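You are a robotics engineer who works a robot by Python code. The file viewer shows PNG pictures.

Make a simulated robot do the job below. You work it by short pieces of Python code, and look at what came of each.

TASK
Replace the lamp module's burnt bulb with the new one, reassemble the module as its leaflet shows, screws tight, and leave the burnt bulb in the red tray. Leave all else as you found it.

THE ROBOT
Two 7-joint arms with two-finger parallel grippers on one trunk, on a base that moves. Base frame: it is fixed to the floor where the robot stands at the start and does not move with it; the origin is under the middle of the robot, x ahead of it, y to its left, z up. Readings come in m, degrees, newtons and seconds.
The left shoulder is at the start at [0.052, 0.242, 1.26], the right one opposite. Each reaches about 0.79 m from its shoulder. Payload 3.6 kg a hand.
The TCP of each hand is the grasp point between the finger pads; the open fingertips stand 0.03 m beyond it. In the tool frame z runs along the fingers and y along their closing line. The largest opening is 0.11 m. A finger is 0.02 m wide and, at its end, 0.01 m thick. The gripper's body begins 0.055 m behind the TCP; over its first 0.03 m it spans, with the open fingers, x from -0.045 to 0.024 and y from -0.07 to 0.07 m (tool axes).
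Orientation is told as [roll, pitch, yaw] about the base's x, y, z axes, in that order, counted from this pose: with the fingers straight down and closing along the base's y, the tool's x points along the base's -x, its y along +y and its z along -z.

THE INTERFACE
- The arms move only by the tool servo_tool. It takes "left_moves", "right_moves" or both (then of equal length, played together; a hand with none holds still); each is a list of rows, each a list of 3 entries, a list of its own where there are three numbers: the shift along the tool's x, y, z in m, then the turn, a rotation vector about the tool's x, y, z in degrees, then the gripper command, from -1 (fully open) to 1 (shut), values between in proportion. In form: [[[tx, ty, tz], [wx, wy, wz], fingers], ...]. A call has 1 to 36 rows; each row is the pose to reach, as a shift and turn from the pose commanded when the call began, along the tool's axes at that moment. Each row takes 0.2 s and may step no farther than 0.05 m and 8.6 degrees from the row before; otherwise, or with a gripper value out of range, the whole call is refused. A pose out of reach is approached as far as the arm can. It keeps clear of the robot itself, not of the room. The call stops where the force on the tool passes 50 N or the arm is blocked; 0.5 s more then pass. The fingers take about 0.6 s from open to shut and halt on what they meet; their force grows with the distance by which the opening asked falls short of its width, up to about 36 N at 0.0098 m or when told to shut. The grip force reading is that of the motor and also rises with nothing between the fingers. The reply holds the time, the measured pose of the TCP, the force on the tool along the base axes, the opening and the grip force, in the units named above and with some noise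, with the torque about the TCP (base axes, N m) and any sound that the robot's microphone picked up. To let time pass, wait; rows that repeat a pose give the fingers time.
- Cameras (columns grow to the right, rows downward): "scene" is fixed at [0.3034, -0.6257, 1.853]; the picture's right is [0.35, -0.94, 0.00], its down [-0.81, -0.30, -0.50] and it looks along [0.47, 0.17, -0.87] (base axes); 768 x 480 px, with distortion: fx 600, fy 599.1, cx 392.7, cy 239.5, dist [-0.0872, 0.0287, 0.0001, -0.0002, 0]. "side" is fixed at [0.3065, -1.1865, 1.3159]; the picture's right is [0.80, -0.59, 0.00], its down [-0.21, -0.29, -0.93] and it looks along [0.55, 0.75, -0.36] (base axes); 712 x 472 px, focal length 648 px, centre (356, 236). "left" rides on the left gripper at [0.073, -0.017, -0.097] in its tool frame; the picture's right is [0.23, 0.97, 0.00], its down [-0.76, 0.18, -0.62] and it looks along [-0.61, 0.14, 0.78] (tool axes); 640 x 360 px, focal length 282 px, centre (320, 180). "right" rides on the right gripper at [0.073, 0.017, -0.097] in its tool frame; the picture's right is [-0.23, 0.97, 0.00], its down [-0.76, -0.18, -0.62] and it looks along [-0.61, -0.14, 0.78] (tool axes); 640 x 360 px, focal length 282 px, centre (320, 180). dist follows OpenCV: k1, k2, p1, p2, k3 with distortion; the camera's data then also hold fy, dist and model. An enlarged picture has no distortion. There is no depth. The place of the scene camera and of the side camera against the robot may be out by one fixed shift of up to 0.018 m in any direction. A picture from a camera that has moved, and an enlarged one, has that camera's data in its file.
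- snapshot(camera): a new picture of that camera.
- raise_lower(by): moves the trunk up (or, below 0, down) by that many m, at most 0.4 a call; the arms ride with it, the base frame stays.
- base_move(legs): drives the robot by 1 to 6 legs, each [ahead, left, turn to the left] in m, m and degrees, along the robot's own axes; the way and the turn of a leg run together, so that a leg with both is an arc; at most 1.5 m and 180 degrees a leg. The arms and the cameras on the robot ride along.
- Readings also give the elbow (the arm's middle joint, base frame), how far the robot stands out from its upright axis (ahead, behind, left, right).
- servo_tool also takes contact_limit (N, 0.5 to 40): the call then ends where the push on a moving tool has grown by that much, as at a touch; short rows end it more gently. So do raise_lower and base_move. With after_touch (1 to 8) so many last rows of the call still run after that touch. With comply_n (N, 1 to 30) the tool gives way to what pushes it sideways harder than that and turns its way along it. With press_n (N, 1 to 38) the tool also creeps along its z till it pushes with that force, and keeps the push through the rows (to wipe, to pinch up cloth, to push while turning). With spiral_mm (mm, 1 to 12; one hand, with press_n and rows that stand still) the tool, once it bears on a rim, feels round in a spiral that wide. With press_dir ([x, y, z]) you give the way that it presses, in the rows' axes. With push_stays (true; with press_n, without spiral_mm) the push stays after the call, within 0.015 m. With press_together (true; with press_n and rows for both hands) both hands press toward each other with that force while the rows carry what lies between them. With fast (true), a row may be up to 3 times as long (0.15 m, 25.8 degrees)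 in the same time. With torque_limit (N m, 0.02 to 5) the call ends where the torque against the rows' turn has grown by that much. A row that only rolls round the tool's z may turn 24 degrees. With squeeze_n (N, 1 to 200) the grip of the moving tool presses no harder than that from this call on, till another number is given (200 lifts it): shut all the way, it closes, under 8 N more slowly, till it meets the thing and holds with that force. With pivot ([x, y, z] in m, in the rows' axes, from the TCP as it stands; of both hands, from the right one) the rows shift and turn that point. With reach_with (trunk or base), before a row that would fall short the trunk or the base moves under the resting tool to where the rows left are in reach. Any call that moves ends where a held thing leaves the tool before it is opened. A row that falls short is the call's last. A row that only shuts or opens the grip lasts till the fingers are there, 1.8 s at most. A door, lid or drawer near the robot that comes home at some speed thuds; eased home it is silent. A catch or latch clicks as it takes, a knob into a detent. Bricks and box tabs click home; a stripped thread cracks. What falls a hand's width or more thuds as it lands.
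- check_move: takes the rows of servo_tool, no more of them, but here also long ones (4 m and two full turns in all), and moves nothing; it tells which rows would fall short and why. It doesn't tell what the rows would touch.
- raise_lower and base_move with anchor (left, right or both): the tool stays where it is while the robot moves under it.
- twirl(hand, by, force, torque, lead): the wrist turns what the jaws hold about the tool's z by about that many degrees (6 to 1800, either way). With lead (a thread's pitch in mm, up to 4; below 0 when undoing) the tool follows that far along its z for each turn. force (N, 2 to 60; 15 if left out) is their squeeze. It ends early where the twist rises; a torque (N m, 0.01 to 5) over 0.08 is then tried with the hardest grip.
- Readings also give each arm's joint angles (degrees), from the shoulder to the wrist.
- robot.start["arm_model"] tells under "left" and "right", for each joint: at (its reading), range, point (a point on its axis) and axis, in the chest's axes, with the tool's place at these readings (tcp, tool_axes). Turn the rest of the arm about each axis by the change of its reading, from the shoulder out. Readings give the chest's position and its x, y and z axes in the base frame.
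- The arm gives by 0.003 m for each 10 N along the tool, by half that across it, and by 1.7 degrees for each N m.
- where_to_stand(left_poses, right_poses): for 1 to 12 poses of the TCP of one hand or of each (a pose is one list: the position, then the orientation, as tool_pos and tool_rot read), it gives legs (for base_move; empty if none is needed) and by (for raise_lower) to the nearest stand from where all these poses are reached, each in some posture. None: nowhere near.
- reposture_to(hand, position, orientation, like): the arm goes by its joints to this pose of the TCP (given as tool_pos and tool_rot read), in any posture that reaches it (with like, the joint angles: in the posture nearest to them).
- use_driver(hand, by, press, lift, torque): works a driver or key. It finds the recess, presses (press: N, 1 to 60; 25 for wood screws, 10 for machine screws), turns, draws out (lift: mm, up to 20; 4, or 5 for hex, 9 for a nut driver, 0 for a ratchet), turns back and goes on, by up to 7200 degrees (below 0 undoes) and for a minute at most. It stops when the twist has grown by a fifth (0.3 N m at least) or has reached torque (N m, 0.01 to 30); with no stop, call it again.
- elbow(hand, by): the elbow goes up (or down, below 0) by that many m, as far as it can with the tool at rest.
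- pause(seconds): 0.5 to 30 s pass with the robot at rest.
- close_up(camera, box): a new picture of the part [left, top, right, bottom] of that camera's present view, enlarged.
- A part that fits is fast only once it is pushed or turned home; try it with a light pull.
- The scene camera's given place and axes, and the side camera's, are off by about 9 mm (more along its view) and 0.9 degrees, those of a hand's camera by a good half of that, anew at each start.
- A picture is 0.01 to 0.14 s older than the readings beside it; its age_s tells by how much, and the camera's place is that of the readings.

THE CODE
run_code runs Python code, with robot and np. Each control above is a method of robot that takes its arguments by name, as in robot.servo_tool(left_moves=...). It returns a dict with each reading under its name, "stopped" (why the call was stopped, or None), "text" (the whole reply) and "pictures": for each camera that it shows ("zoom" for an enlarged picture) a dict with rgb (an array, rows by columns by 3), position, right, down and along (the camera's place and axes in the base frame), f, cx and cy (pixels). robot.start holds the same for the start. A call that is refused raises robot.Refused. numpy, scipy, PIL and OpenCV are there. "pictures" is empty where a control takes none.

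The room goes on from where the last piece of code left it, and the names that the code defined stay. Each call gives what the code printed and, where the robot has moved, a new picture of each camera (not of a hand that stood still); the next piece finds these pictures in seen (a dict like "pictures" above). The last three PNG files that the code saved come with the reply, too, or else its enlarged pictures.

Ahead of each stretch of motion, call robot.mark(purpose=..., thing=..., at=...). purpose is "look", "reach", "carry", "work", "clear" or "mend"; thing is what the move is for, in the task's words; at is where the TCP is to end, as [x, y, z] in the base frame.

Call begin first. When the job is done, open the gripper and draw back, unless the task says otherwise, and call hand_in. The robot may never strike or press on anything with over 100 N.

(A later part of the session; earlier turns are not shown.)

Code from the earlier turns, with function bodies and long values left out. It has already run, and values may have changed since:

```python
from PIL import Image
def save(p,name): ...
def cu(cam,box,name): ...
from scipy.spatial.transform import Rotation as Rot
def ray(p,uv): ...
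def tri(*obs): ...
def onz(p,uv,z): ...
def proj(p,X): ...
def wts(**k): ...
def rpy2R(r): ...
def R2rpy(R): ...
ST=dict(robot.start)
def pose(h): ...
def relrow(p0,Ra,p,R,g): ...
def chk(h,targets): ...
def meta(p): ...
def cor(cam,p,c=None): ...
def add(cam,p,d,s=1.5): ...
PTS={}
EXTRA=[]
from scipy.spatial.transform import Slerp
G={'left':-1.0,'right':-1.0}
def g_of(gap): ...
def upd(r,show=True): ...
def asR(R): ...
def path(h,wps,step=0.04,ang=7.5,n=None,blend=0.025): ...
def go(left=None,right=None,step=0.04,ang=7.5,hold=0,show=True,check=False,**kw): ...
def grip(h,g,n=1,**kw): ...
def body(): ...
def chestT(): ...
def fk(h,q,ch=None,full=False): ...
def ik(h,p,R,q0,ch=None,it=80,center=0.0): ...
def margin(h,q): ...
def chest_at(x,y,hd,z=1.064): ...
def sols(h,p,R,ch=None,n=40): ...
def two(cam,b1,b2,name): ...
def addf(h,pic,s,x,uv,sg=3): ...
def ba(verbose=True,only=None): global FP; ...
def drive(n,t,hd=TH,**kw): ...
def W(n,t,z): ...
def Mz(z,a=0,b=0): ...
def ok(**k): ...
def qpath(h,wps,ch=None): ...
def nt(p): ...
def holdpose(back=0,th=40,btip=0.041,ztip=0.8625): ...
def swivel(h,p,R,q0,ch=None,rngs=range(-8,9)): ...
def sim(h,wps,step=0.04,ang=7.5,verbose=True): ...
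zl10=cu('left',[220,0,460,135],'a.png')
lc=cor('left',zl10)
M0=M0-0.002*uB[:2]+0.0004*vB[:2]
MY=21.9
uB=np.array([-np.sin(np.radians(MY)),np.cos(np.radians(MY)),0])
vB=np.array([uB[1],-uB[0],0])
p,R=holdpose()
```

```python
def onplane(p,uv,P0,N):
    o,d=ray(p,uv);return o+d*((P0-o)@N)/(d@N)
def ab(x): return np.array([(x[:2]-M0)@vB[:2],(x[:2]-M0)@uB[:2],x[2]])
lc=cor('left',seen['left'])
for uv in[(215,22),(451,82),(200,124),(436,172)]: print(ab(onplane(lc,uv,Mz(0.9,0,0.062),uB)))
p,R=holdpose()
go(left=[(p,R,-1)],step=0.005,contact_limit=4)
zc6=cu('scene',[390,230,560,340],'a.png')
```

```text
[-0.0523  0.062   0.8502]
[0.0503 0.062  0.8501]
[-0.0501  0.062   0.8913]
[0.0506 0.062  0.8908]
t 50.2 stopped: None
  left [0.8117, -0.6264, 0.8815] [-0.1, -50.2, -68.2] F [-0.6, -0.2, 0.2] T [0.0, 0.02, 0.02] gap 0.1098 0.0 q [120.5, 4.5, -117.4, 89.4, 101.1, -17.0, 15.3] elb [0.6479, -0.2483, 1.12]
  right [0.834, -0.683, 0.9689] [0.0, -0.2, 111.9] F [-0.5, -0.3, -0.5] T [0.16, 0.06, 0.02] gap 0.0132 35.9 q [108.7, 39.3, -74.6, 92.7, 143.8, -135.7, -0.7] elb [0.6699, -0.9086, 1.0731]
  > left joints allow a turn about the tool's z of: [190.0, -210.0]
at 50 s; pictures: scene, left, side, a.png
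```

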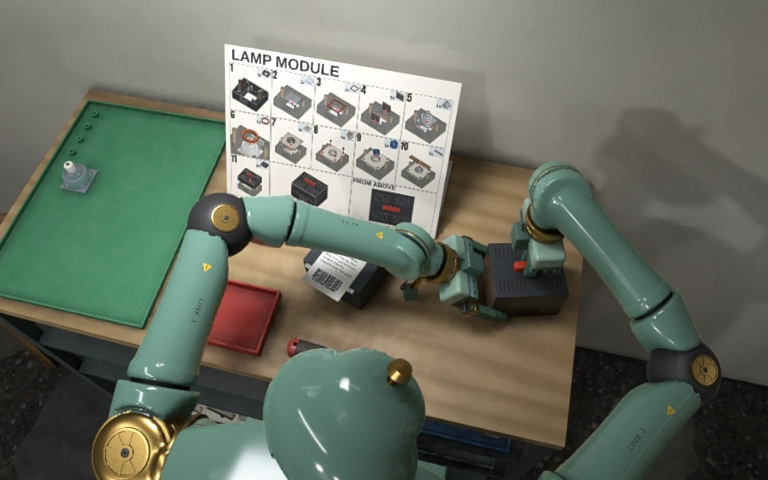

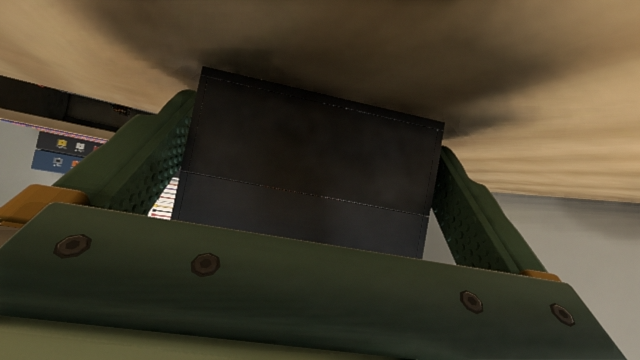

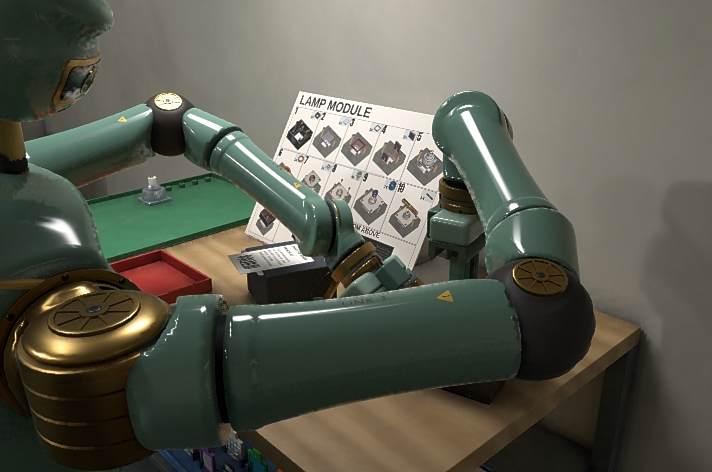

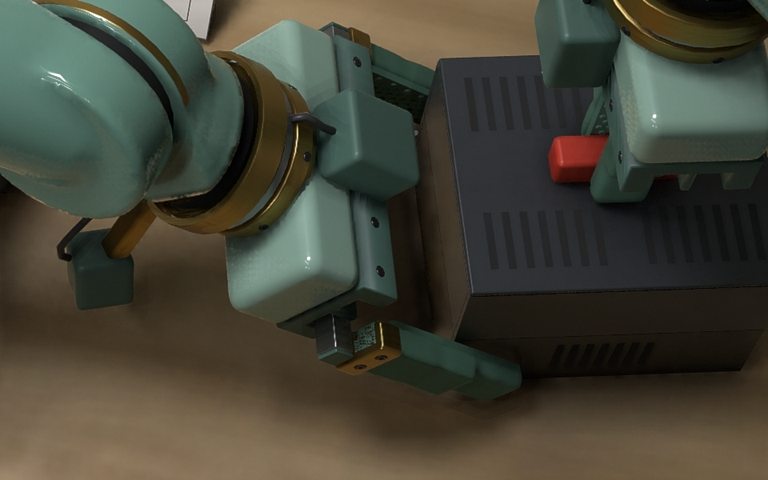

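```python
p,R=holdpose(ztip=0.8597,btip=0.0415)
go(left=[(p,R,-1)],step=0.003,contact_limit=4,show=False)
robot.mark(purpose='work',thing='lamp module base (hold it)',at=list(p))
grip('left',1.0);HOLD0=pose('left')
pr,Rr=pose('right');LID1=(pr.copy(),Rr.copy())
robot.mark(purpose='work',thing='lamp module lid (pull it off)',at=list(pr+[0,0,0.012]))
go(right=[(pr+[0,0,0.012],None,None)],step=0.002,hold=1)
zc7=cu('scene',[440,230,590,330],'a.png')
```

```text
t 51.9 stopped: None
  left [0.8108, -0.6257, 0.8802] [0.1, -49.7, -68.2] F [-2.3, 0.5, 0.2] T [0.04, 0.03, -0.01] gap 0.1039 36.2 q [121.5, 4.0, -118.7, 89.8, 99.5, -16.3, 17.6] elb [0.6454, -0.2527, 1.1267]
  right [0.8344, -0.683, 0.9689] [0.0, -0.1, 111.7] F [1.8, 0.2, -1.5] T [0.06, 0.01, -0.11] gap 0.0132 35.9 q [108.8, 39.3, -74.7, 92.6, 143.7, -135.7, -0.6] elb [0.6716, -0.9057, 1.0758]
  > left joints allow a turn about the tool's z of: [190.0, -210.0]
t 53.7 stopped: None
  left [0.8115, -0.6257, 0.8802] [0.1, -49.6, -67.9] F [0.0, -0.6, 0.7] T [0.31, 0.04, -0.06] gap 0.1039 36.8 q [121.4, 4.0, -118.7, 89.7, 99.7, -16.4, 17.5] elb [0.6454, -0.2527, 1.1267]
  right [0.8342, -0.6838, 0.9798] [0.0, 0.1, 112.0] F [-0.3, 0.4, -1.0] T [-0.02, 0.0, 0.01] gap 0.0132 36.1 q [110.8, 39.0, -75.6, 92.0, 145.7, -136.6, -0.2] elb [0.6704, -0.908, 1.0831]
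  > right joints allow a turn about the tool's z of: [220.0, -190.0]
  > heard: pop
at 54 s; pictures: scene, right, left, side, a.png
```

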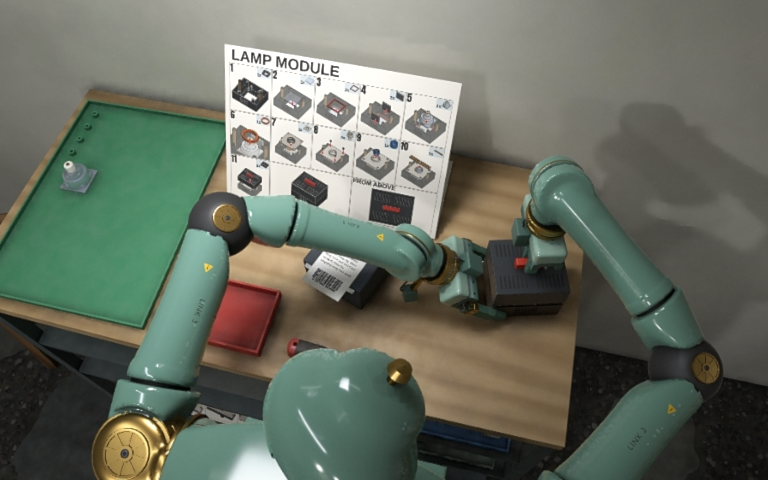

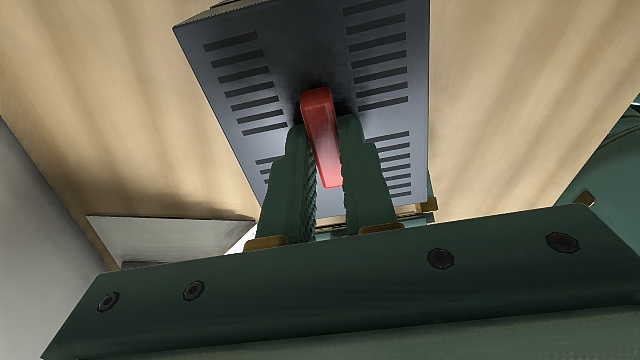

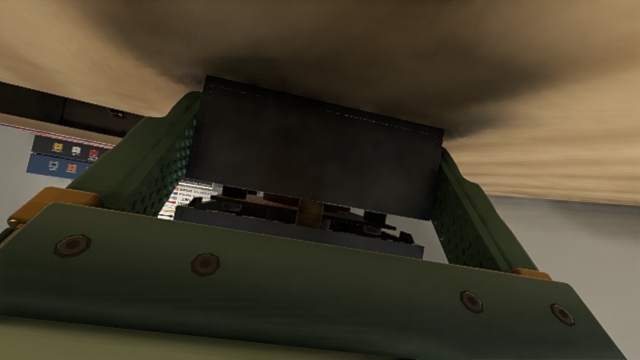

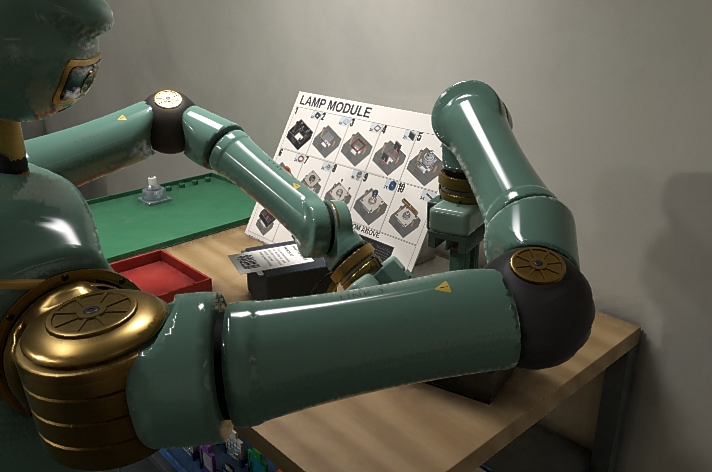

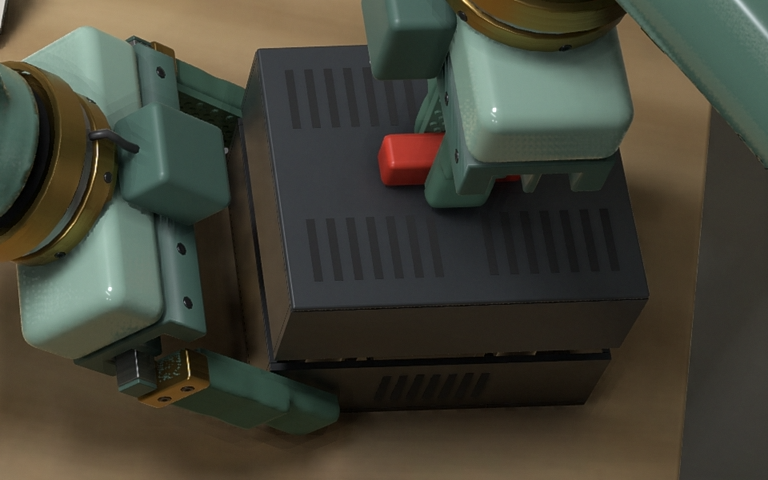

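```python
pr,Rr=pose('right');LP=W(0.578,-0.785,0)
robot.mark(purpose='carry',thing='lamp module lid',at=list(LP+[0,0,0.93]))
w=[(pr+[0,0,0.045],None,None),(W(0.62,-0.78,1.02),None,None),(LP+[0,0,0.99],None,None),(LP+[0,0,0.947],None,None)]
z,m,e=sim('right',w,0.03)
if z>0.97 and e<0.002:
    go(right=w,step=0.03)
    go(right=[(LP+[0,0,0.922],None,None)],step=0.004,contact_limit=3)
zc8=cu('scene',[465,245,585,335],'a.png')
```

```text
sim right min elbow [ 0.491 -1.055  1.081] end elbow [ 0.491 -1.055  1.081] margin 3 err 0.0000 q [ 112.   60.  -78.  136.  148. -124.   15.]
t 56.3 stopped: None
  left [0.8116, -0.6257, 0.8802] [0.1, -49.6, -67.9] F [-0.5, 0.1, -0.2] T [-0.08, 0.0, 0.02] gap 0.1039 35.8 q [121.7, 4.0, -118.7, 89.8, 99.6, -16.4, 17.7] elb [0.6454, -0.2527, 1.1267]
  right [0.6598, -0.7177, 0.947] [0.1, 0.1, 112.0] F [-0.8, 0.6, -1.2] T [0.0, -0.01, -0.02] gap 0.0132 35.9 q [116.8, 59.9, -82.6, 136.2, 146.7, -120.6, 13.2] elb [0.6016, -0.998, 1.0929]
  > right joints allow a turn about the tool's z of: [190.0, -210.0]
t 58.2 stopped: stopped in row 7 (right hand): the force on the tool changed by as much as was asked; the commanded pose now lies on the row's line, as far along as the tool got
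  left [0.8115, -0.6258, 0.8802] [0.1, -49.6, -67.9] F [-0.6, 0.3, 0.4] T [-0.09, 0.0, -0.02] gap 0.1039 36.0 q [121.7, 4.0, -118.7, 89.8, 99.7, -16.5, 17.7] elb [0.6454, -0.2527, 1.1267]
  right [0.6594, -0.7169, 0.9321] [0.0, 0.1, 112.0] F [0.1, -0.2, -1.2] T [0.0, 0.07, -0.01] gap 0.0132 35.8 q [114.2, 60.2, -82.8, 137.2, 143.4, -119.3, 12.6] elb [0.6006, -0.9981, 1.0858]
  > right joints allow a turn about the tool's z of: [190.0, -210.0]
  > stopped in row 7 (right hand): the force on the tool changed by as much as was asked; the commanded pose now lies on the row's line, as far along as the tool got
at 58 s; pictures: scene, right, side, a.png
```

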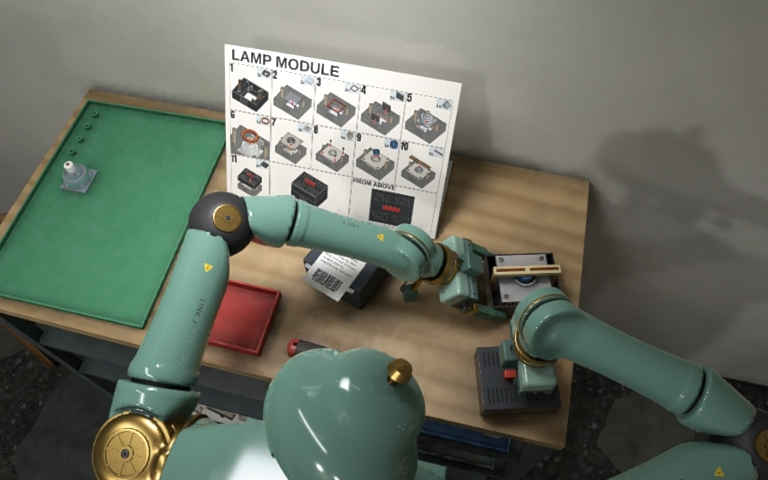

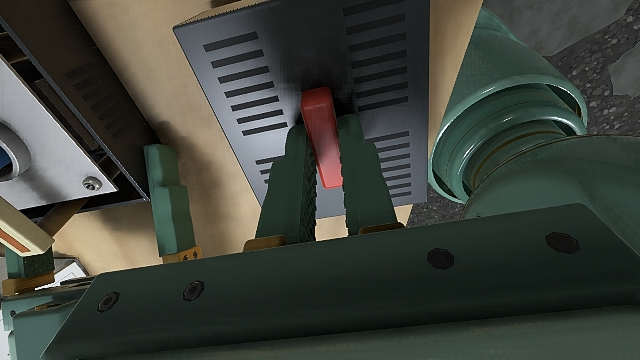

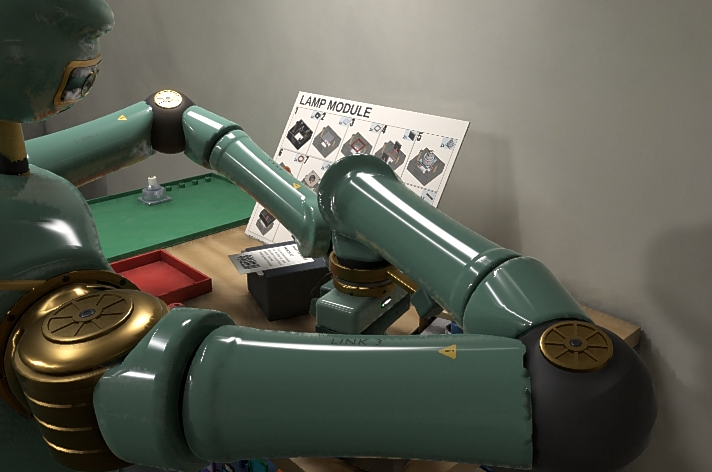

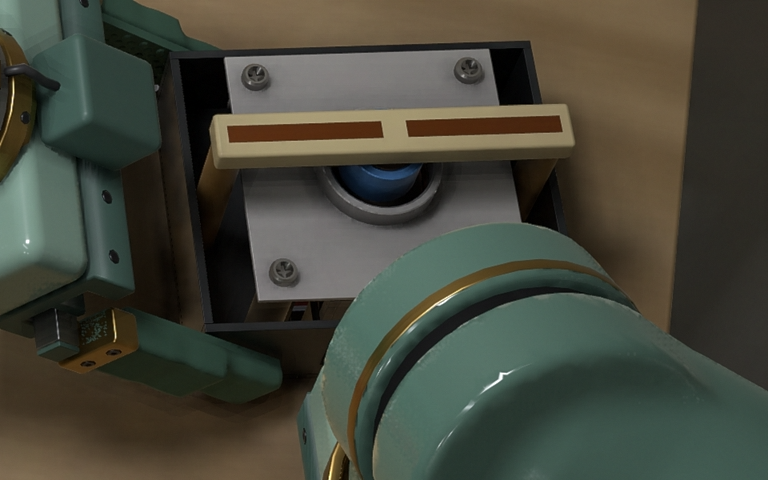

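```python
LID_PARK=pose('right')
zr5=cu('right',[0,90,240,300],'b.png')
robot.mark(purpose='clear',thing='lamp module lid',at=list(LID_PARK[0]+[0,0,0.04]))
grip('right',g_of(0.035))
robot.mark(purpose='reach',thing='contact bar',at=list(Mz(0.95)))
w=[(LID_PARK[0]+[0,0,0.035],None,None),(W(0.66,-0.78,1.0),None,None),(Mz(0.995),[0,0,MY+90],g_of(0.04))]
sim('right',w)
go(right=w)
zr6=cu('right',[140,0,500,230],'a.png')
zc9=cu('scene',[465,235,585,325],'c.png')
```

```text
t 59.3 stopped: None
  left [0.8115, -0.6257, 0.8802] [0.1, -49.6, -67.9] F [0.3, -0.2, -0.6] T [0.17, 0.03, 0.08] gap 0.1039 36.2 q [121.6, 4.0, -118.7, 89.8, 99.7, -16.4, 17.7] elb [0.6454, -0.2527, 1.1267]
  right [0.6594, -0.7169, 0.9319] [0.1, 0.1, 112.0] F [0.4, -0.9, 0.2] T [0.0, -0.02, -0.03] gap 0.0353 0.1 q [114.2, 60.3, -82.8, 137.1, 143.3, -119.2, 12.6] elb [0.6006, -0.9981, 1.0858]
  > right joints allow a turn about the tool's z of: [190.0, -210.0]
sim right min elbow [ 0.49  -1.055  1.095] end elbow [ 0.566 -0.976  1.107] margin 8 err 0.0000 q [ 117.   39.  -81.   91.  147. -133.   -4.]
t 61.2 stopped: None
  left [0.8115, -0.6257, 0.8802] [0.1, -49.6, -67.9] F [0.6, -0.5, -0.6] T [0.0, -0.04, 0.01] gap 0.1039 36.1 q [121.6, 4.0, -118.7, 89.8, 99.7, -16.5, 17.7] elb [0.6454, -0.2527, 1.1267]
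  right [0.8349, -0.6845, 0.9952] [0.0, -0.1, 112.1] F [-0.2, -0.5, 0.5] T [0.02, 0.03, 0.0] gap 0.0404 0.1 q [117.5, 39.4, -82.4, 90.8, 147.1, -131.6, -4.7] elb [0.6654, -0.9103, 1.1077]
  > right joints allow a turn about the tool's z of: [220.0, -190.0]
at 61 s; pictures: scene, right, side, b.png, a.png, c.png
```

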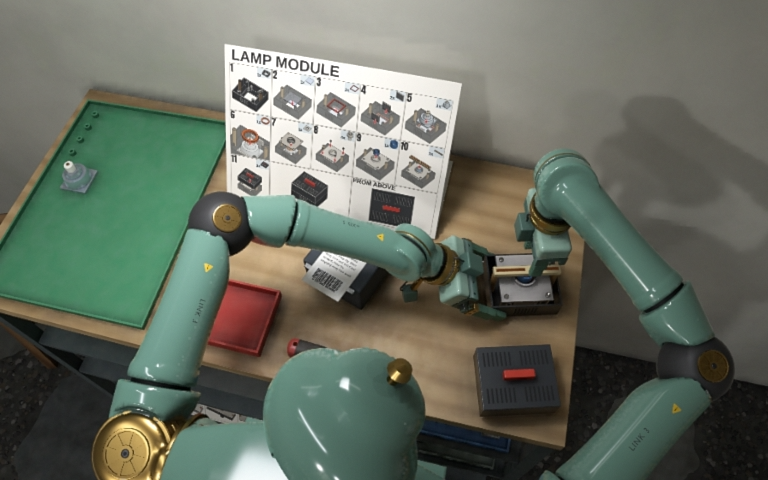

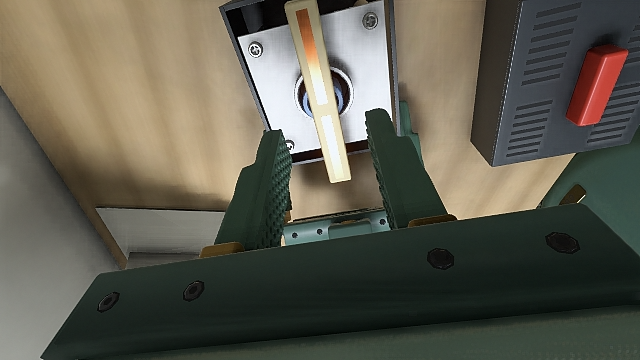

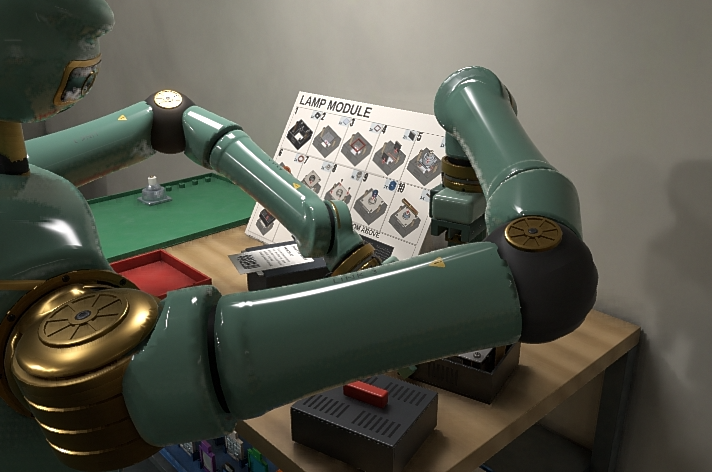

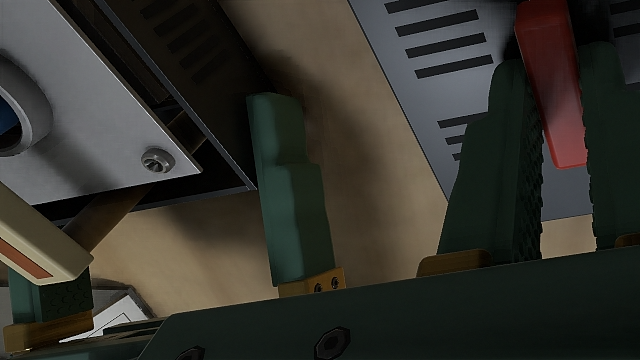

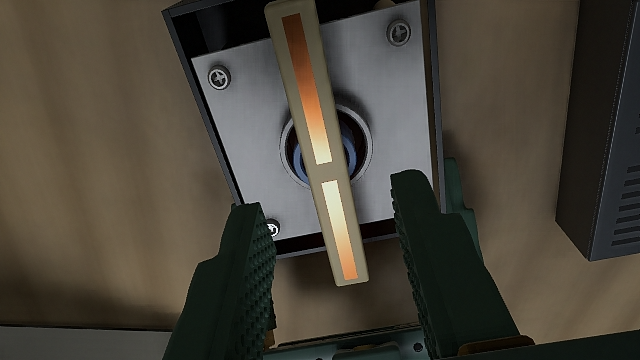

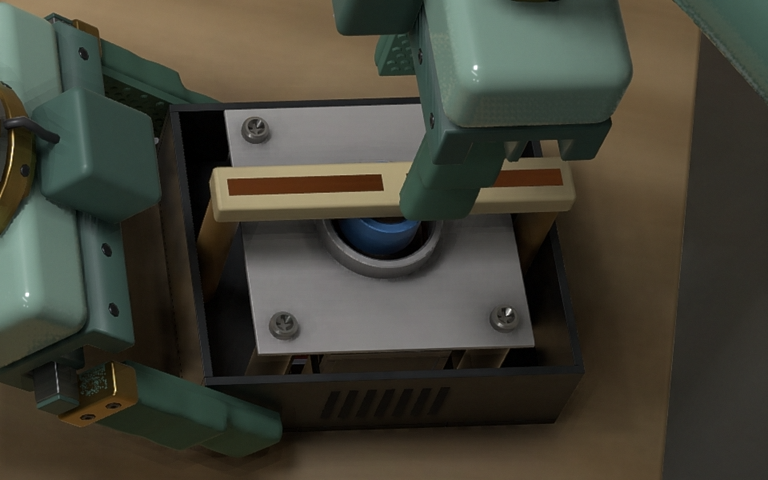

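```python
add('scene',zc8,{'oSBL':(255,75),'oSBR':(468,68),'oSFL':(284,270),'oLbl':(228,126),'oLbi':(383,121),'oLfi':(383,137),'oLfl':(229,142),'oRbi':(406,120),'oRbr':(561,115),'oRfr':(562,131),'oRfi':(407,137),'oPBL':(224,57),'oPBR':(490,49),'oPFL':(258,300),'oHBL':(170,52),'oHBR':(529,41),'oHFL':(205,331)},2)
add('scene',zc9,{'oSFR':(504,315),'oPFR':(534,347),'oHFR':(584,372)},2)
add('right',zr6,{'oSBR':(219,76),'oSFR':(399,33),'oSBL':(271,229),'oRbr':(282,18),'oRfr':(299,13),'oRfi':(332,162),'oRbi':(317,164),'oLbi':(322,182),'oLfi':(337,180),'oLfl':(358,278),'oLbl':(345,280),'oPBR':(190,59),'oHBR':(161,11)},1.5)
add('right',zr5,{'oSFL':(153,163),'oPFL':(203,172),'oHFL':(258,189),'oLfl':(54,275),'oLbl':(39,279)},2)
EXTRA[:]=[lambda C,P:[(P['mbFL'][2]-0.85)/0.0007,(P['mbFR'][2]-0.85)/0.0007]]
ba(only='zz')
for n in sorted(PTS):
    if n[0]=='o': print(n,ab(PTS[n]))
```

```text
scene [ 0.8 -3.1 18.4] [0.21 0.55 0.67] sd [3.8 4.5 2. ]
side [-3.2  0.   2.1] [-0.46 -0.11  0.4 ] sd [2.2 3.4 2.4]
left [0.8 0.7 6.5] [ 0.23 -0.38 -0.49] sd [0.4 0.7 1.2]
right [-2.6  1.2  2.5] [ 0.01  0.06 -0.1 ] sd [0.5 0.7 0.9]
FP [0.0097 0.001  0.0295] [-0.3 -0.2  0.1  0.2  0.2  0.1  0.  -0.   0.9 -1.1  0.2  0.   0.1  0.7]
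oHBR [ 0.0508 -0.0602  0.8926]
oHFL [-0.052   0.0638  0.8918]
oLbi [0.0024 0.0048 0.931 ]
oLbl [0.0026 0.0554 0.9305]
oLfi [-0.0034  0.0056  0.9306]
oLfl [-0.0031  0.0556  0.9303]
oPBR [ 0.0437 -0.0434  0.9016]
oPFL [-0.0452  0.0469  0.8993]
oRbi [ 0.0026 -0.0027  0.9307]
oRbr [ 0.0019 -0.0524  0.9326]
oRfi [-0.0032 -0.0021  0.9303]
oRfr [-0.0033 -0.0523  0.9312]
oSBL [0.0357 0.0375 0.9024]
oSBR [ 0.0355 -0.0349  0.9021]
oSFL [-0.036   0.0374  0.9031]
oSFR [-0.0361 -0.0344  0.903 ]
at 61 s; pictures: none, as the robot has not moved
```

```python
S4=np.array([PTS[k] for k in('oSFL','oSFR','oSBR','oSBL')]);M0=S4.mean(0)[:2]
v=(S4[3]-S4[0]+S4[2]-S4[1]);u=(S4[0]-S4[1]+S4[3]-S4[2]);print(M0,np.degrees(np.arctan2(v[1],v[0])),np.degrees(np.arctan2(u[1],u[0]))-90)
go(right=[(Mz(0.9535),[0,0,MY+90],g_of(0.028))],step=0.015)
grip('right',1.0);BAR0=pose('right')
robot.mark(purpose='work',thing='contact bar (pull it off)',at=list(BAR0[0]+[0,0,0.015]))
go(right=[(BAR0[0]+[0,0,0.015],None,None)],step=0.0025,hold=1)
cu('scene',[465,235,585,325],'c.png');
```

```text
[ 0.8343 -0.684 ] 21.752667518639385 21.794866239536077
t 62.6 stopped: None
  left [0.8115, -0.6257, 0.8802] [0.1, -49.6, -67.9] F [-0.3, 0.1, 0.1] T [-0.01, -0.08, -0.04] gap 0.1039 35.1 q [121.6, 4.0, -118.6, 89.8, 99.7, -16.5, 17.6] elb [0.6454, -0.2527, 1.1267]
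  right [0.8321, -0.6856, 0.9519] [0.1, 0.1, 111.7] F [-0.6, 0.0, -0.4] T [-0.01, 0.0, 0.01] gap 0.0286 0.0 q [111.4, 40.8, -81.3, 94.1, 139.9, -127.2, -6.1] elb [0.6678, -0.9167, 1.0836]
  > right joints allow a turn about the tool's z of: [220.0, -190.0]
t 63.2 stopped: None
  left [0.8097, -0.6247, 0.8795] [0.0, -49.6, -68.3] F [-2.2, -1.1, -0.1] T [-0.04, -0.03, -0.2] gap 0.1039 36.3 q [121.5, 4.1, -118.4, 89.9, 100.0, -16.7, 17.2] elb [0.6461, -0.2522, 1.1238]
  right [0.8338, -0.6856, 0.952] [0.1, 0.1, 111.7] F [1.5, -0.1, 0.3] T [-0.02, -0.02, -0.02] gap 0.0147 35.7 q [111.3, 40.6, -81.3, 93.8, 139.8, -127.3, -6.2] elb [0.6673, -0.9131, 1.0835]
  > right joints allow a turn about the tool's z of: [220.0, -190.0]
t 65.1 stopped: None
  left [0.8115, -0.6252, 0.8803] [0.1, -49.5, -68.1] F [1.0, 0.3, -1.0] T [0.22, 0.06, -0.03] gap 0.1039 35.4 q [121.6, 4.0, -118.7, 89.8, 99.7, -16.5, 17.7] elb [0.6485, -0.2521, 1.125]
  right [0.8345, -0.6854, 0.9675] [0.1, 0.1, 111.7] F [-0.5, -0.6, -0.1] T [-0.02, 0.04, -0.01] gap 0.0147 36.3 q [113.8, 40.3, -82.0, 92.8, 142.6, -128.7, -5.6] elb [0.6668, -0.912, 1.0961]
  > right joints allow a turn about the tool's z of: [220.0, -190.0]
  > heard: pop
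at 65 s; pictures: scene, right, side, c.png
```

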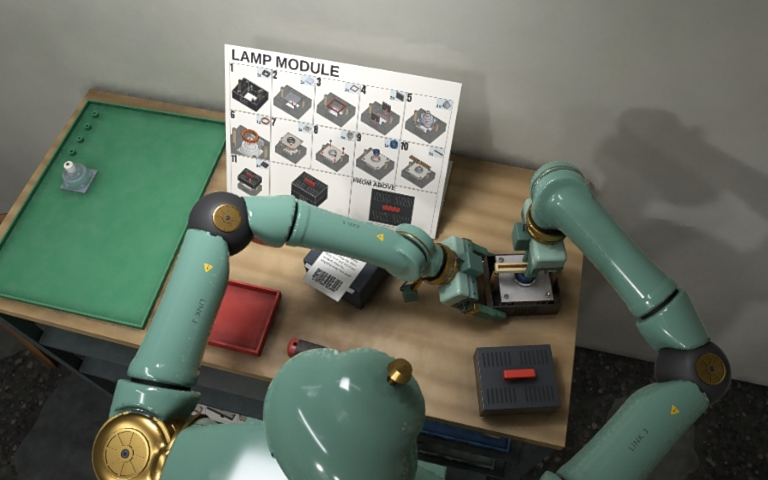

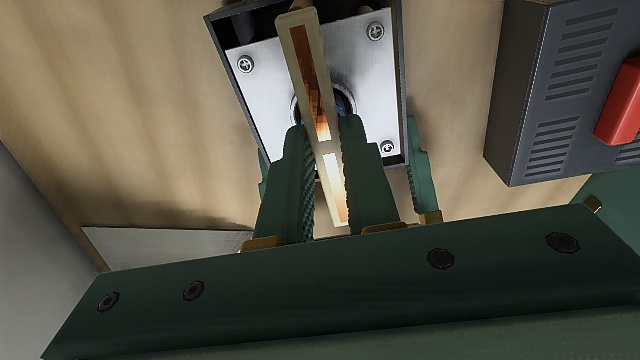

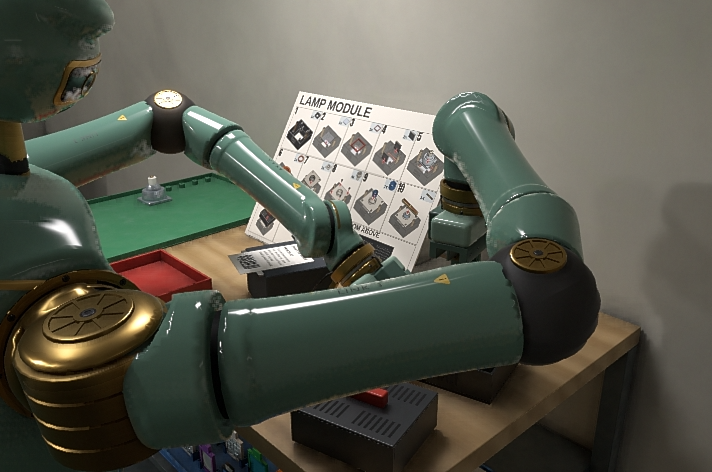

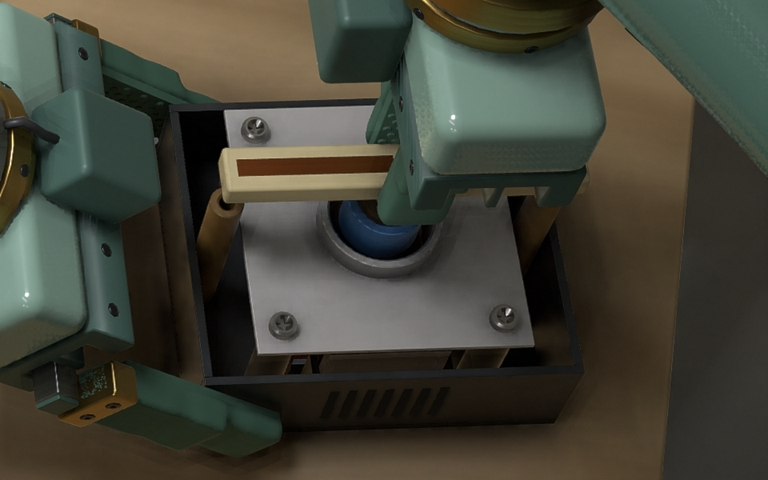

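```python
REF={}
def meas(h): return np.array(ST[h+'_tool_pos'],float),rpy2R(ST[h+'_tool_rot'])
def ref(h):
    m=meas(h)
    if h in REF and np.linalg.norm(REF[h][0]-m[0])<0.004 and Rot.from_matrix(REF[h][1].T@m[1]).magnitude()<np.radians(1.2): return REF[h]
    return m
def path(h,wps,step=0.04,ang=7.5,n=None):
    p0,Ra=ref(h);P=[p0];Rs=[Ra];gs=[G[h]]
    for p,R,g in wps:
        P.append(P[-1] if p is None else np.array(p,float));Rs.append(Rs[-1] if R is None else asR(R));gs.append(gs[-1] if g is None else g)
    c=[max(np.linalg.norm(P[i+1]-P[i])/step,np.degrees(Rot.from_matrix(Rs[i].T@Rs[i+1]).magnitude())/ang,1e-3) for i in range(len(P)-1)]
    T=np.concatenate([[0],np.cumsum(c)]);P=np.array(P)
    N=n or max(1,int(np.ceil(T[-1]+(1 if T[-1]>1.5 else 0))))
    if N>=3:
        w=np.ones(N);w[0]=0.55;w[-1]=0.45;ts=np.cumsum(w)/w.sum()*T[-1]
    else: ts=np.arange(1,N+1)/N*T[-1]
    ts[-1]=T[-1];ts=np.minimum(ts,T[-1]);sl=Slerp(T,Rot.from_matrix(np.array(Rs)))
    return [relrow(p0,Ra,np.array([np.interp(t,T,P[:,k]) for k in range(3)]),sl(t).as_matrix(),np.interp(t,T,gs)) for t in ts]
def short(r,hs):
    print('t',r.get('time'),'' if not r.get('stopped') else 'STOP: '+r['stopped'][:110])
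    for h in hs: print('  ',h,r[h+'_tool_pos'],r[h+'_tool_rot'],'F',r[h+'_ft_force'],'T',r[h+'_torque'],'gap',r[h+'_finger_gap'],r[h+'_grip_force'],'q',[int(v) for v in r[h+'_joint angles']],'elbz',r[h+'_elbow'][2])
    for l in r['text'].split('\n'):
        if l and not l.startswith(('time','left_','right_','trunk travel','robot x','stands out','chest','left joints','right joints','stopped in')): print('  >',l)
def go(left=None,right=None,step=0.04,ang=7.5,hold=0,show=True,check=False,alpha=0.45,safe=True,**kw):
    Wd={h:w for h,w in(('left',left),('right',right)) if w}
    if safe and not check:
        for h,w in Wd.items():
            z,m,e=sim(h,w,max(step,0.02),ang,False)
            if z<0.985 or e>0.002: sim(h,w);raise RuntimeError('path unsafe')
    N=max(len(path(h,w,step,ang)) for h,w in Wd.items());a={};tg={}
    for h,w in Wd.items():
        rows=path(h,w,step,ang,n=N);rows+=[rows[-1]]*hold;a[h+'_moves']=rows
        p0,Ra=ref(h);tg[h]=(p0+Ra@np.array(rows[-1][0]),Ra@Rot.from_rotvec(rows[-1][1],degrees=True).as_matrix())
    if check: return robot.check_move(**a)['text']
    r=robot.servo_tool(**a,**kw);upd(r,False)
    for h in Wd:
        G[h]=a[h+'_moves'][-1][2];m=meas(h)
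        if r['stopped'] or 'press_n' in kw or 'comply_n' in kw: REF[h]=m
        else: REF[h]=(tg[h][0]+alpha*(m[0]-tg[h][0]),tg[h][1]@Rot.from_rotvec(alpha*Rot.from_matrix(tg[h][1].T@m[1]).as_rotvec()).as_matrix())
    if show: short(r,('left','right') if show=='both' else Wd)
    return r
def grip(h,g,n=1,**kw):
    r=robot.servo_tool(**{h+'_moves':[[[0,0,0],[0,0,0],float(g)]]*n},**kw);G[h]=float(g);upd(r,False);short(r,[h]);return r
pr,Rr=meas('right');BP=Mz(0,0.105,-0.012)
robot.mark(purpose='carry',thing='contact bar',at=list(BP+[0,0,0.885]))
go(right=[(Mz(0.972,0.03,-0.004),None,None),(BP+[0,0,0.96],None,None),(BP+[0,0,0.897],None,None)],step=0.03)
go(right=[(BP+[0,0,0.876],None,None)],step=0.003,contact_limit=2.5)
zc10=cu('scene',[465,205,595,325],'c.png')
```

```text
t 67.0 
   right [0.936, -0.655, 0.8974] [0.1, 0.1, 111.7] F [0.4, -0.3, -0.1] T [0.01, 0.0, -0.03] gap 0.0147 35.9 q [102, 22, -74, 59, 123, -124, -26] elbz 1.0447
t 68.5 STOP: stopped in row 5 (right hand): the force on the tool changed by as much as was asked; the commanded pose now l
   right [0.9351, -0.6555, 0.889] [0.1, 0.1, 111.7] F [-0.1, 0.4, 1.0] T [-0.03, 0.01, 0.01] gap 0.0147 36.4 q [101, 22, -74, 59, 122, -123, -27] elbz 1.0395
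at 69 s; pictures: scene, right, side, c.png
```

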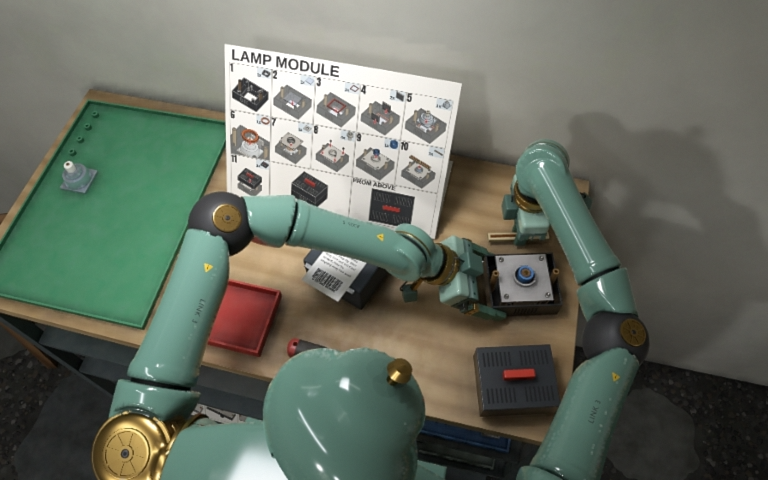

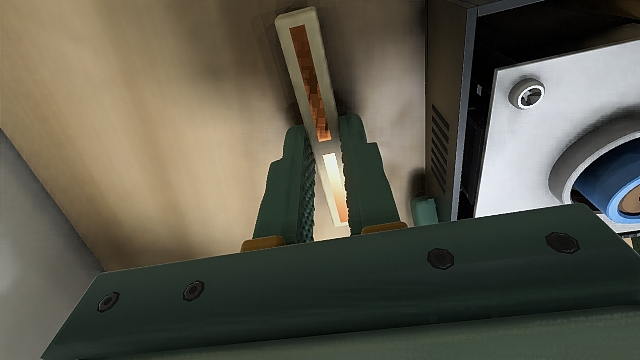

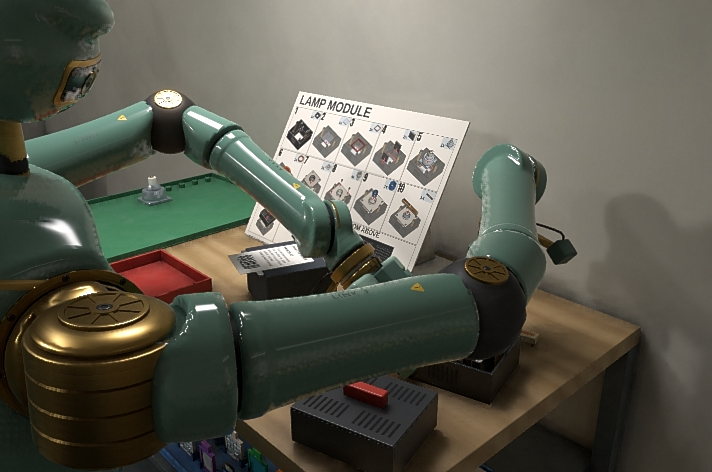

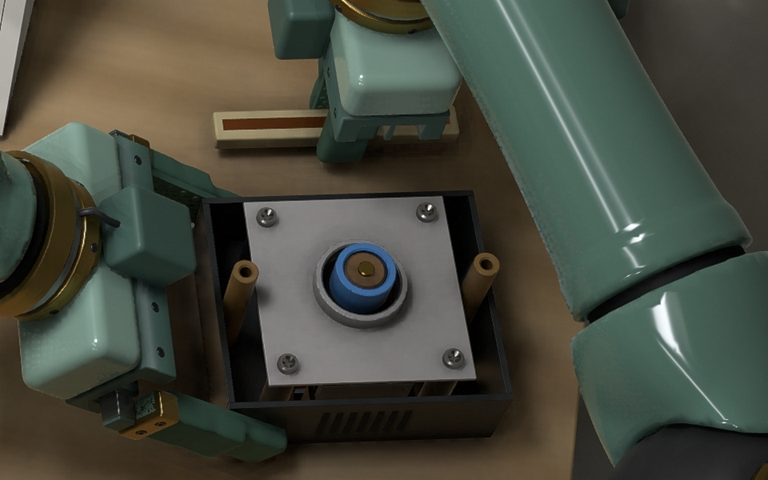

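```python
def bright(p,name,g=0.6):
    Image.fromarray((255*(p['rgb']/255.)**g).astype(np.uint8)).save(name)
p=robot.close_up(camera='side',box=[490,315,570,365])['pictures']['zoom'];bright(p,'a.png')
p=robot.close_up(camera='scene',box=[480,215,560,265])['pictures']['zoom'];bright(p,'b.png')
p=robot.close_up(camera='left',box=[360,90,560,240])['pictures']['zoom'];bright(p,'c.png')
```

```text
at 69 s; pictures: a.png, b.png, c.png
```

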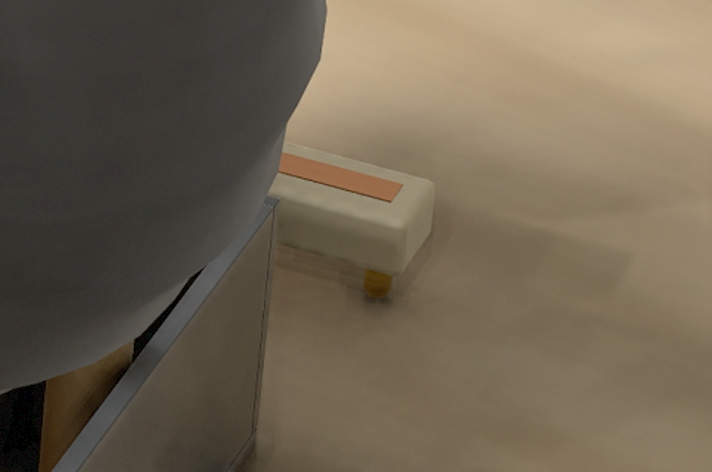

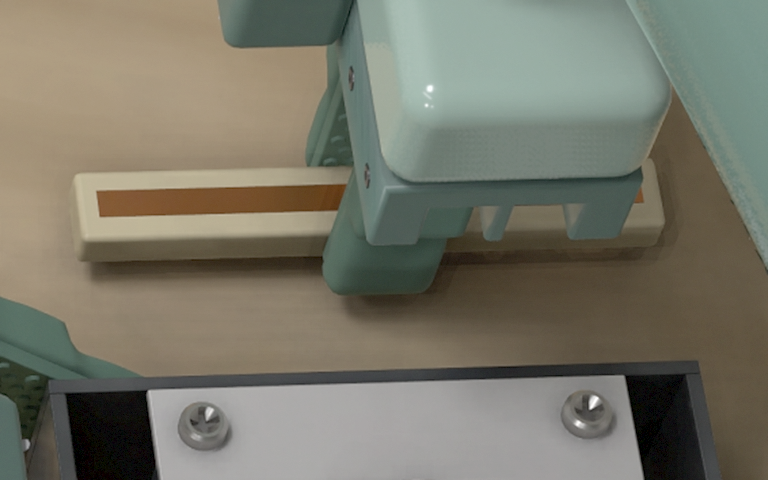

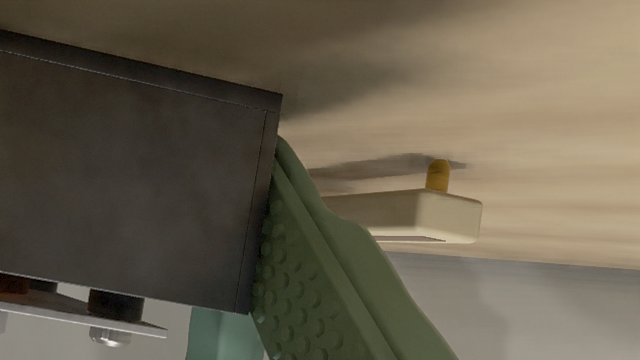

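```python
BPK=LID_PARK[0]-0.002*uB;BPK[2]=0
robot.mark(purpose='carry',thing='contact bar',at=list(BPK+[0,0,0.944]))
go(right=[(BP+[0,0,0.965],None,None),(Mz(0.985,0.07,-0.008),None,None),(Mz(0.985,-0.09,-0.005),None,None),(BPK+[0,0,0.98],[0,0,112],None),(BPK+[0,0,0.953],None,None)],step=0.035)
zr7=cu('right',[160,0,480,240],'a.png')
zs7=cu('side',[290,350,450,460],'b.png')
```

```text
t 71.6 
   right [0.6619, -0.7189, 0.9515] [0.0, 0.2, 112.1] F [-0.6, 0.2, -1.0] T [-0.02, -0.02, 0.02] gap 0.0147 35.9 q [118, 60, -83, 135, 147, -120, 12] elbz 1.097
at 72 s; pictures: scene, right, side, a.png, b.png
```

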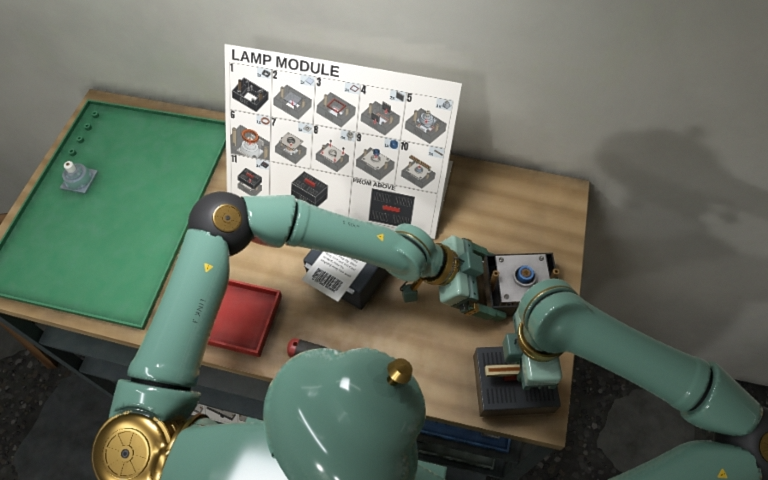

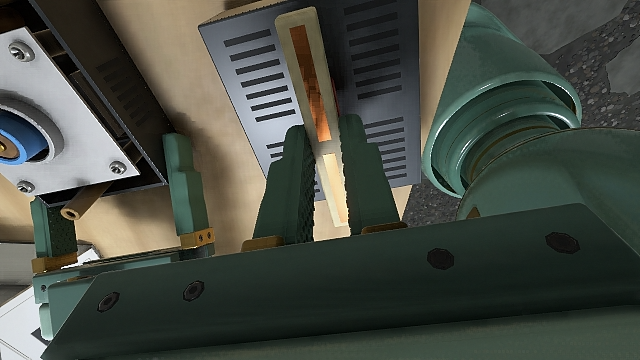

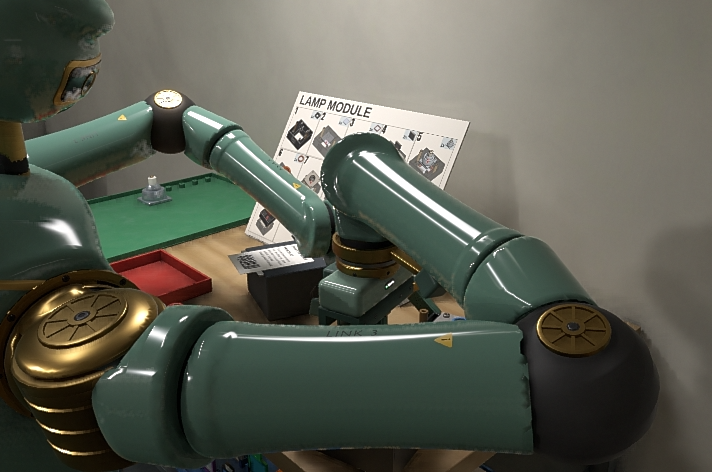

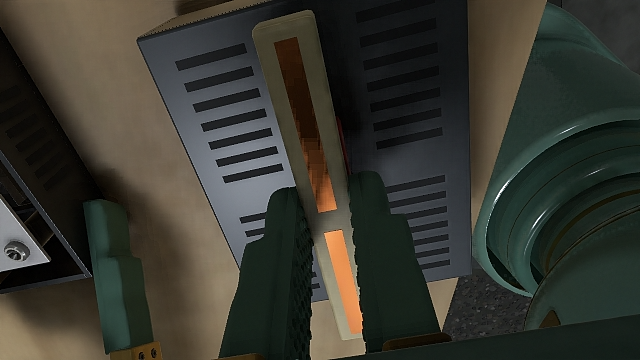

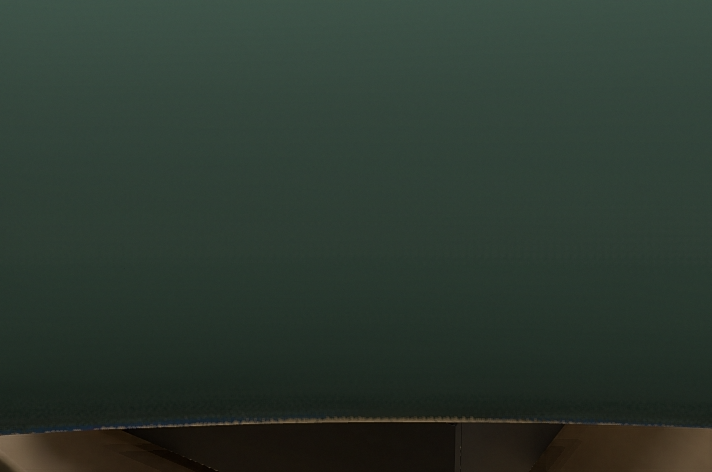

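```python
rc=cor('right',zr7)
Q=np.array([onz(rc,uv,0.897) for uv in[(137,39),(232,250),(468,10),(471,274)]])
print([((x-BPK)@vB).round(4) for x in Q],[((x-BPK)@uB).round(4) for x in Q])
da=np.mean([(x-BPK)@vB for x in Q]);print(da)
if abs(da)<0.003:
    BPK=BPK+vB*da*0.6
    go(right=[(BPK+[0,0,0.949],None,None),(BPK+[0,0,0.939],None,None)],step=0.002,contact_limit=2)
    print((meas('right')[0]-BPK)@vB)
```

```text
[np.float64(0.0499), np.float64(0.049), np.float64(-0.0534), np.float64(-0.0538)] [np.float64(-0.0588), np.float64(0.0265), np.float64(-0.0436), np.float64(0.0635)]
-0.0020731570584232237
t 73.4 STOP: stopped in row 7 (right hand): the force on the tool changed by as much as was asked; the commanded pose now l
   right [0.6579, -0.7193, 0.9458] [0.0, 0.2, 112.1] F [0.3, -0.2, -1.1] T [0.0, 0.01, 0.0] gap 0.0147 36.3 q [117, 60, -83, 136, 146, -120, 12] elbz 1.092
-0.0010430308239763775
at 73 s; pictures: scene, right, side
```

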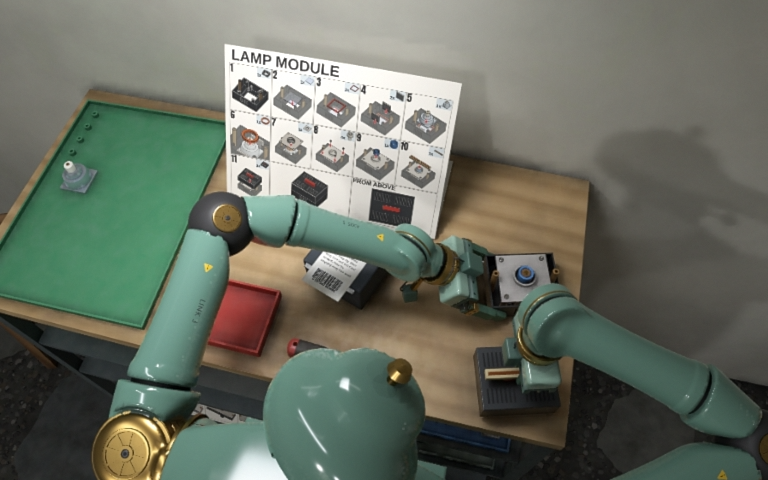

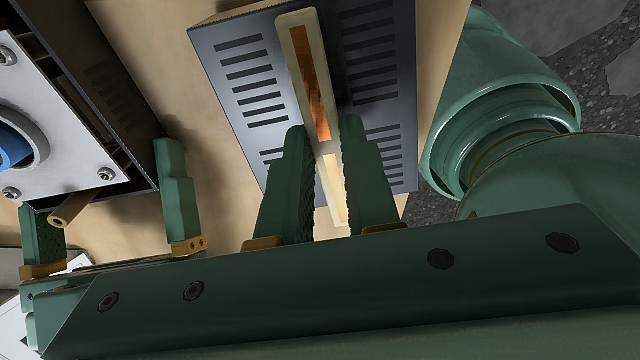

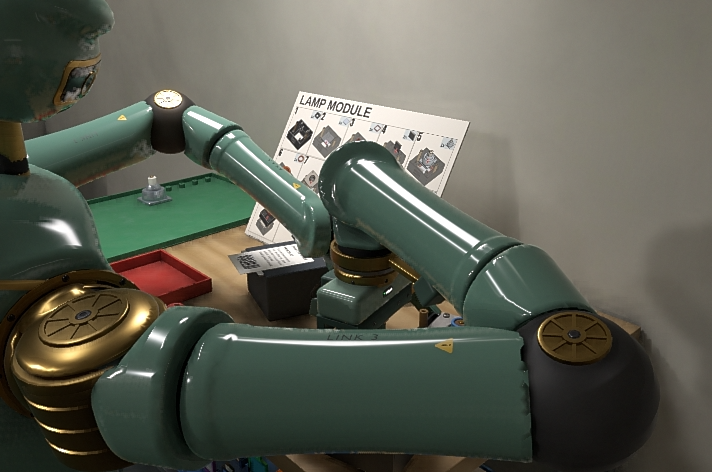

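```python
pr,Rr=meas('right')
robot.mark(purpose='clear',thing='contact bar',at=list(pr+[0,0,0.03]))
r=robot.servo_tool(right_moves=[[[0,0,0.001],[0,0,0],1.0],[[0,0,0.001],[0,0,0],1.0],[[0,0,0.001],[0,0,0],g_of(0.028)]]);G['right']=g_of(0.028);upd(r,False);short(r,['right'])
BAR_PARK=meas('right');REF.pop('right')
robot.mark(purpose='reach',thing='blue sleeve',at=list(Mz(0.94)))
go(right=[(pr+[0,0,0.03],None,None),(Mz(0.985,-0.08),None,g_of(0.04)),(Mz(0.975),[0,0,MY+90],None)],step=0.035)
zr8=cu('right',[170,0,490,200],'a.png')
zs8=cu('side',[290,340,530,460],'b.png')
zc11=cu('scene',[465,235,585,325],'c.png')
```

```text
t 74.2 
   right [0.6589, -0.7204, 0.9428] [0.0, 0.1, 112.3] F [-0.3, 0.6, -0.3] T [-0.01, -0.02, 0.0] gap 0.0277 0.1 q [116, 60, -83, 136, 145, -120, 12] elbz 1.0904
t 76.3 
   right [0.8328, -0.6843, 0.9769] [0.2, -0.2, 111.7] F [0.6, 0.1, -0.3] T [-0.03, 0.04, 0.03] gap 0.04 0.0 q [115, 39, -82, 92, 144, -129, -5] elbz 1.1009
at 76 s; pictures: scene, right, side, a.png, b.png, c.png
```

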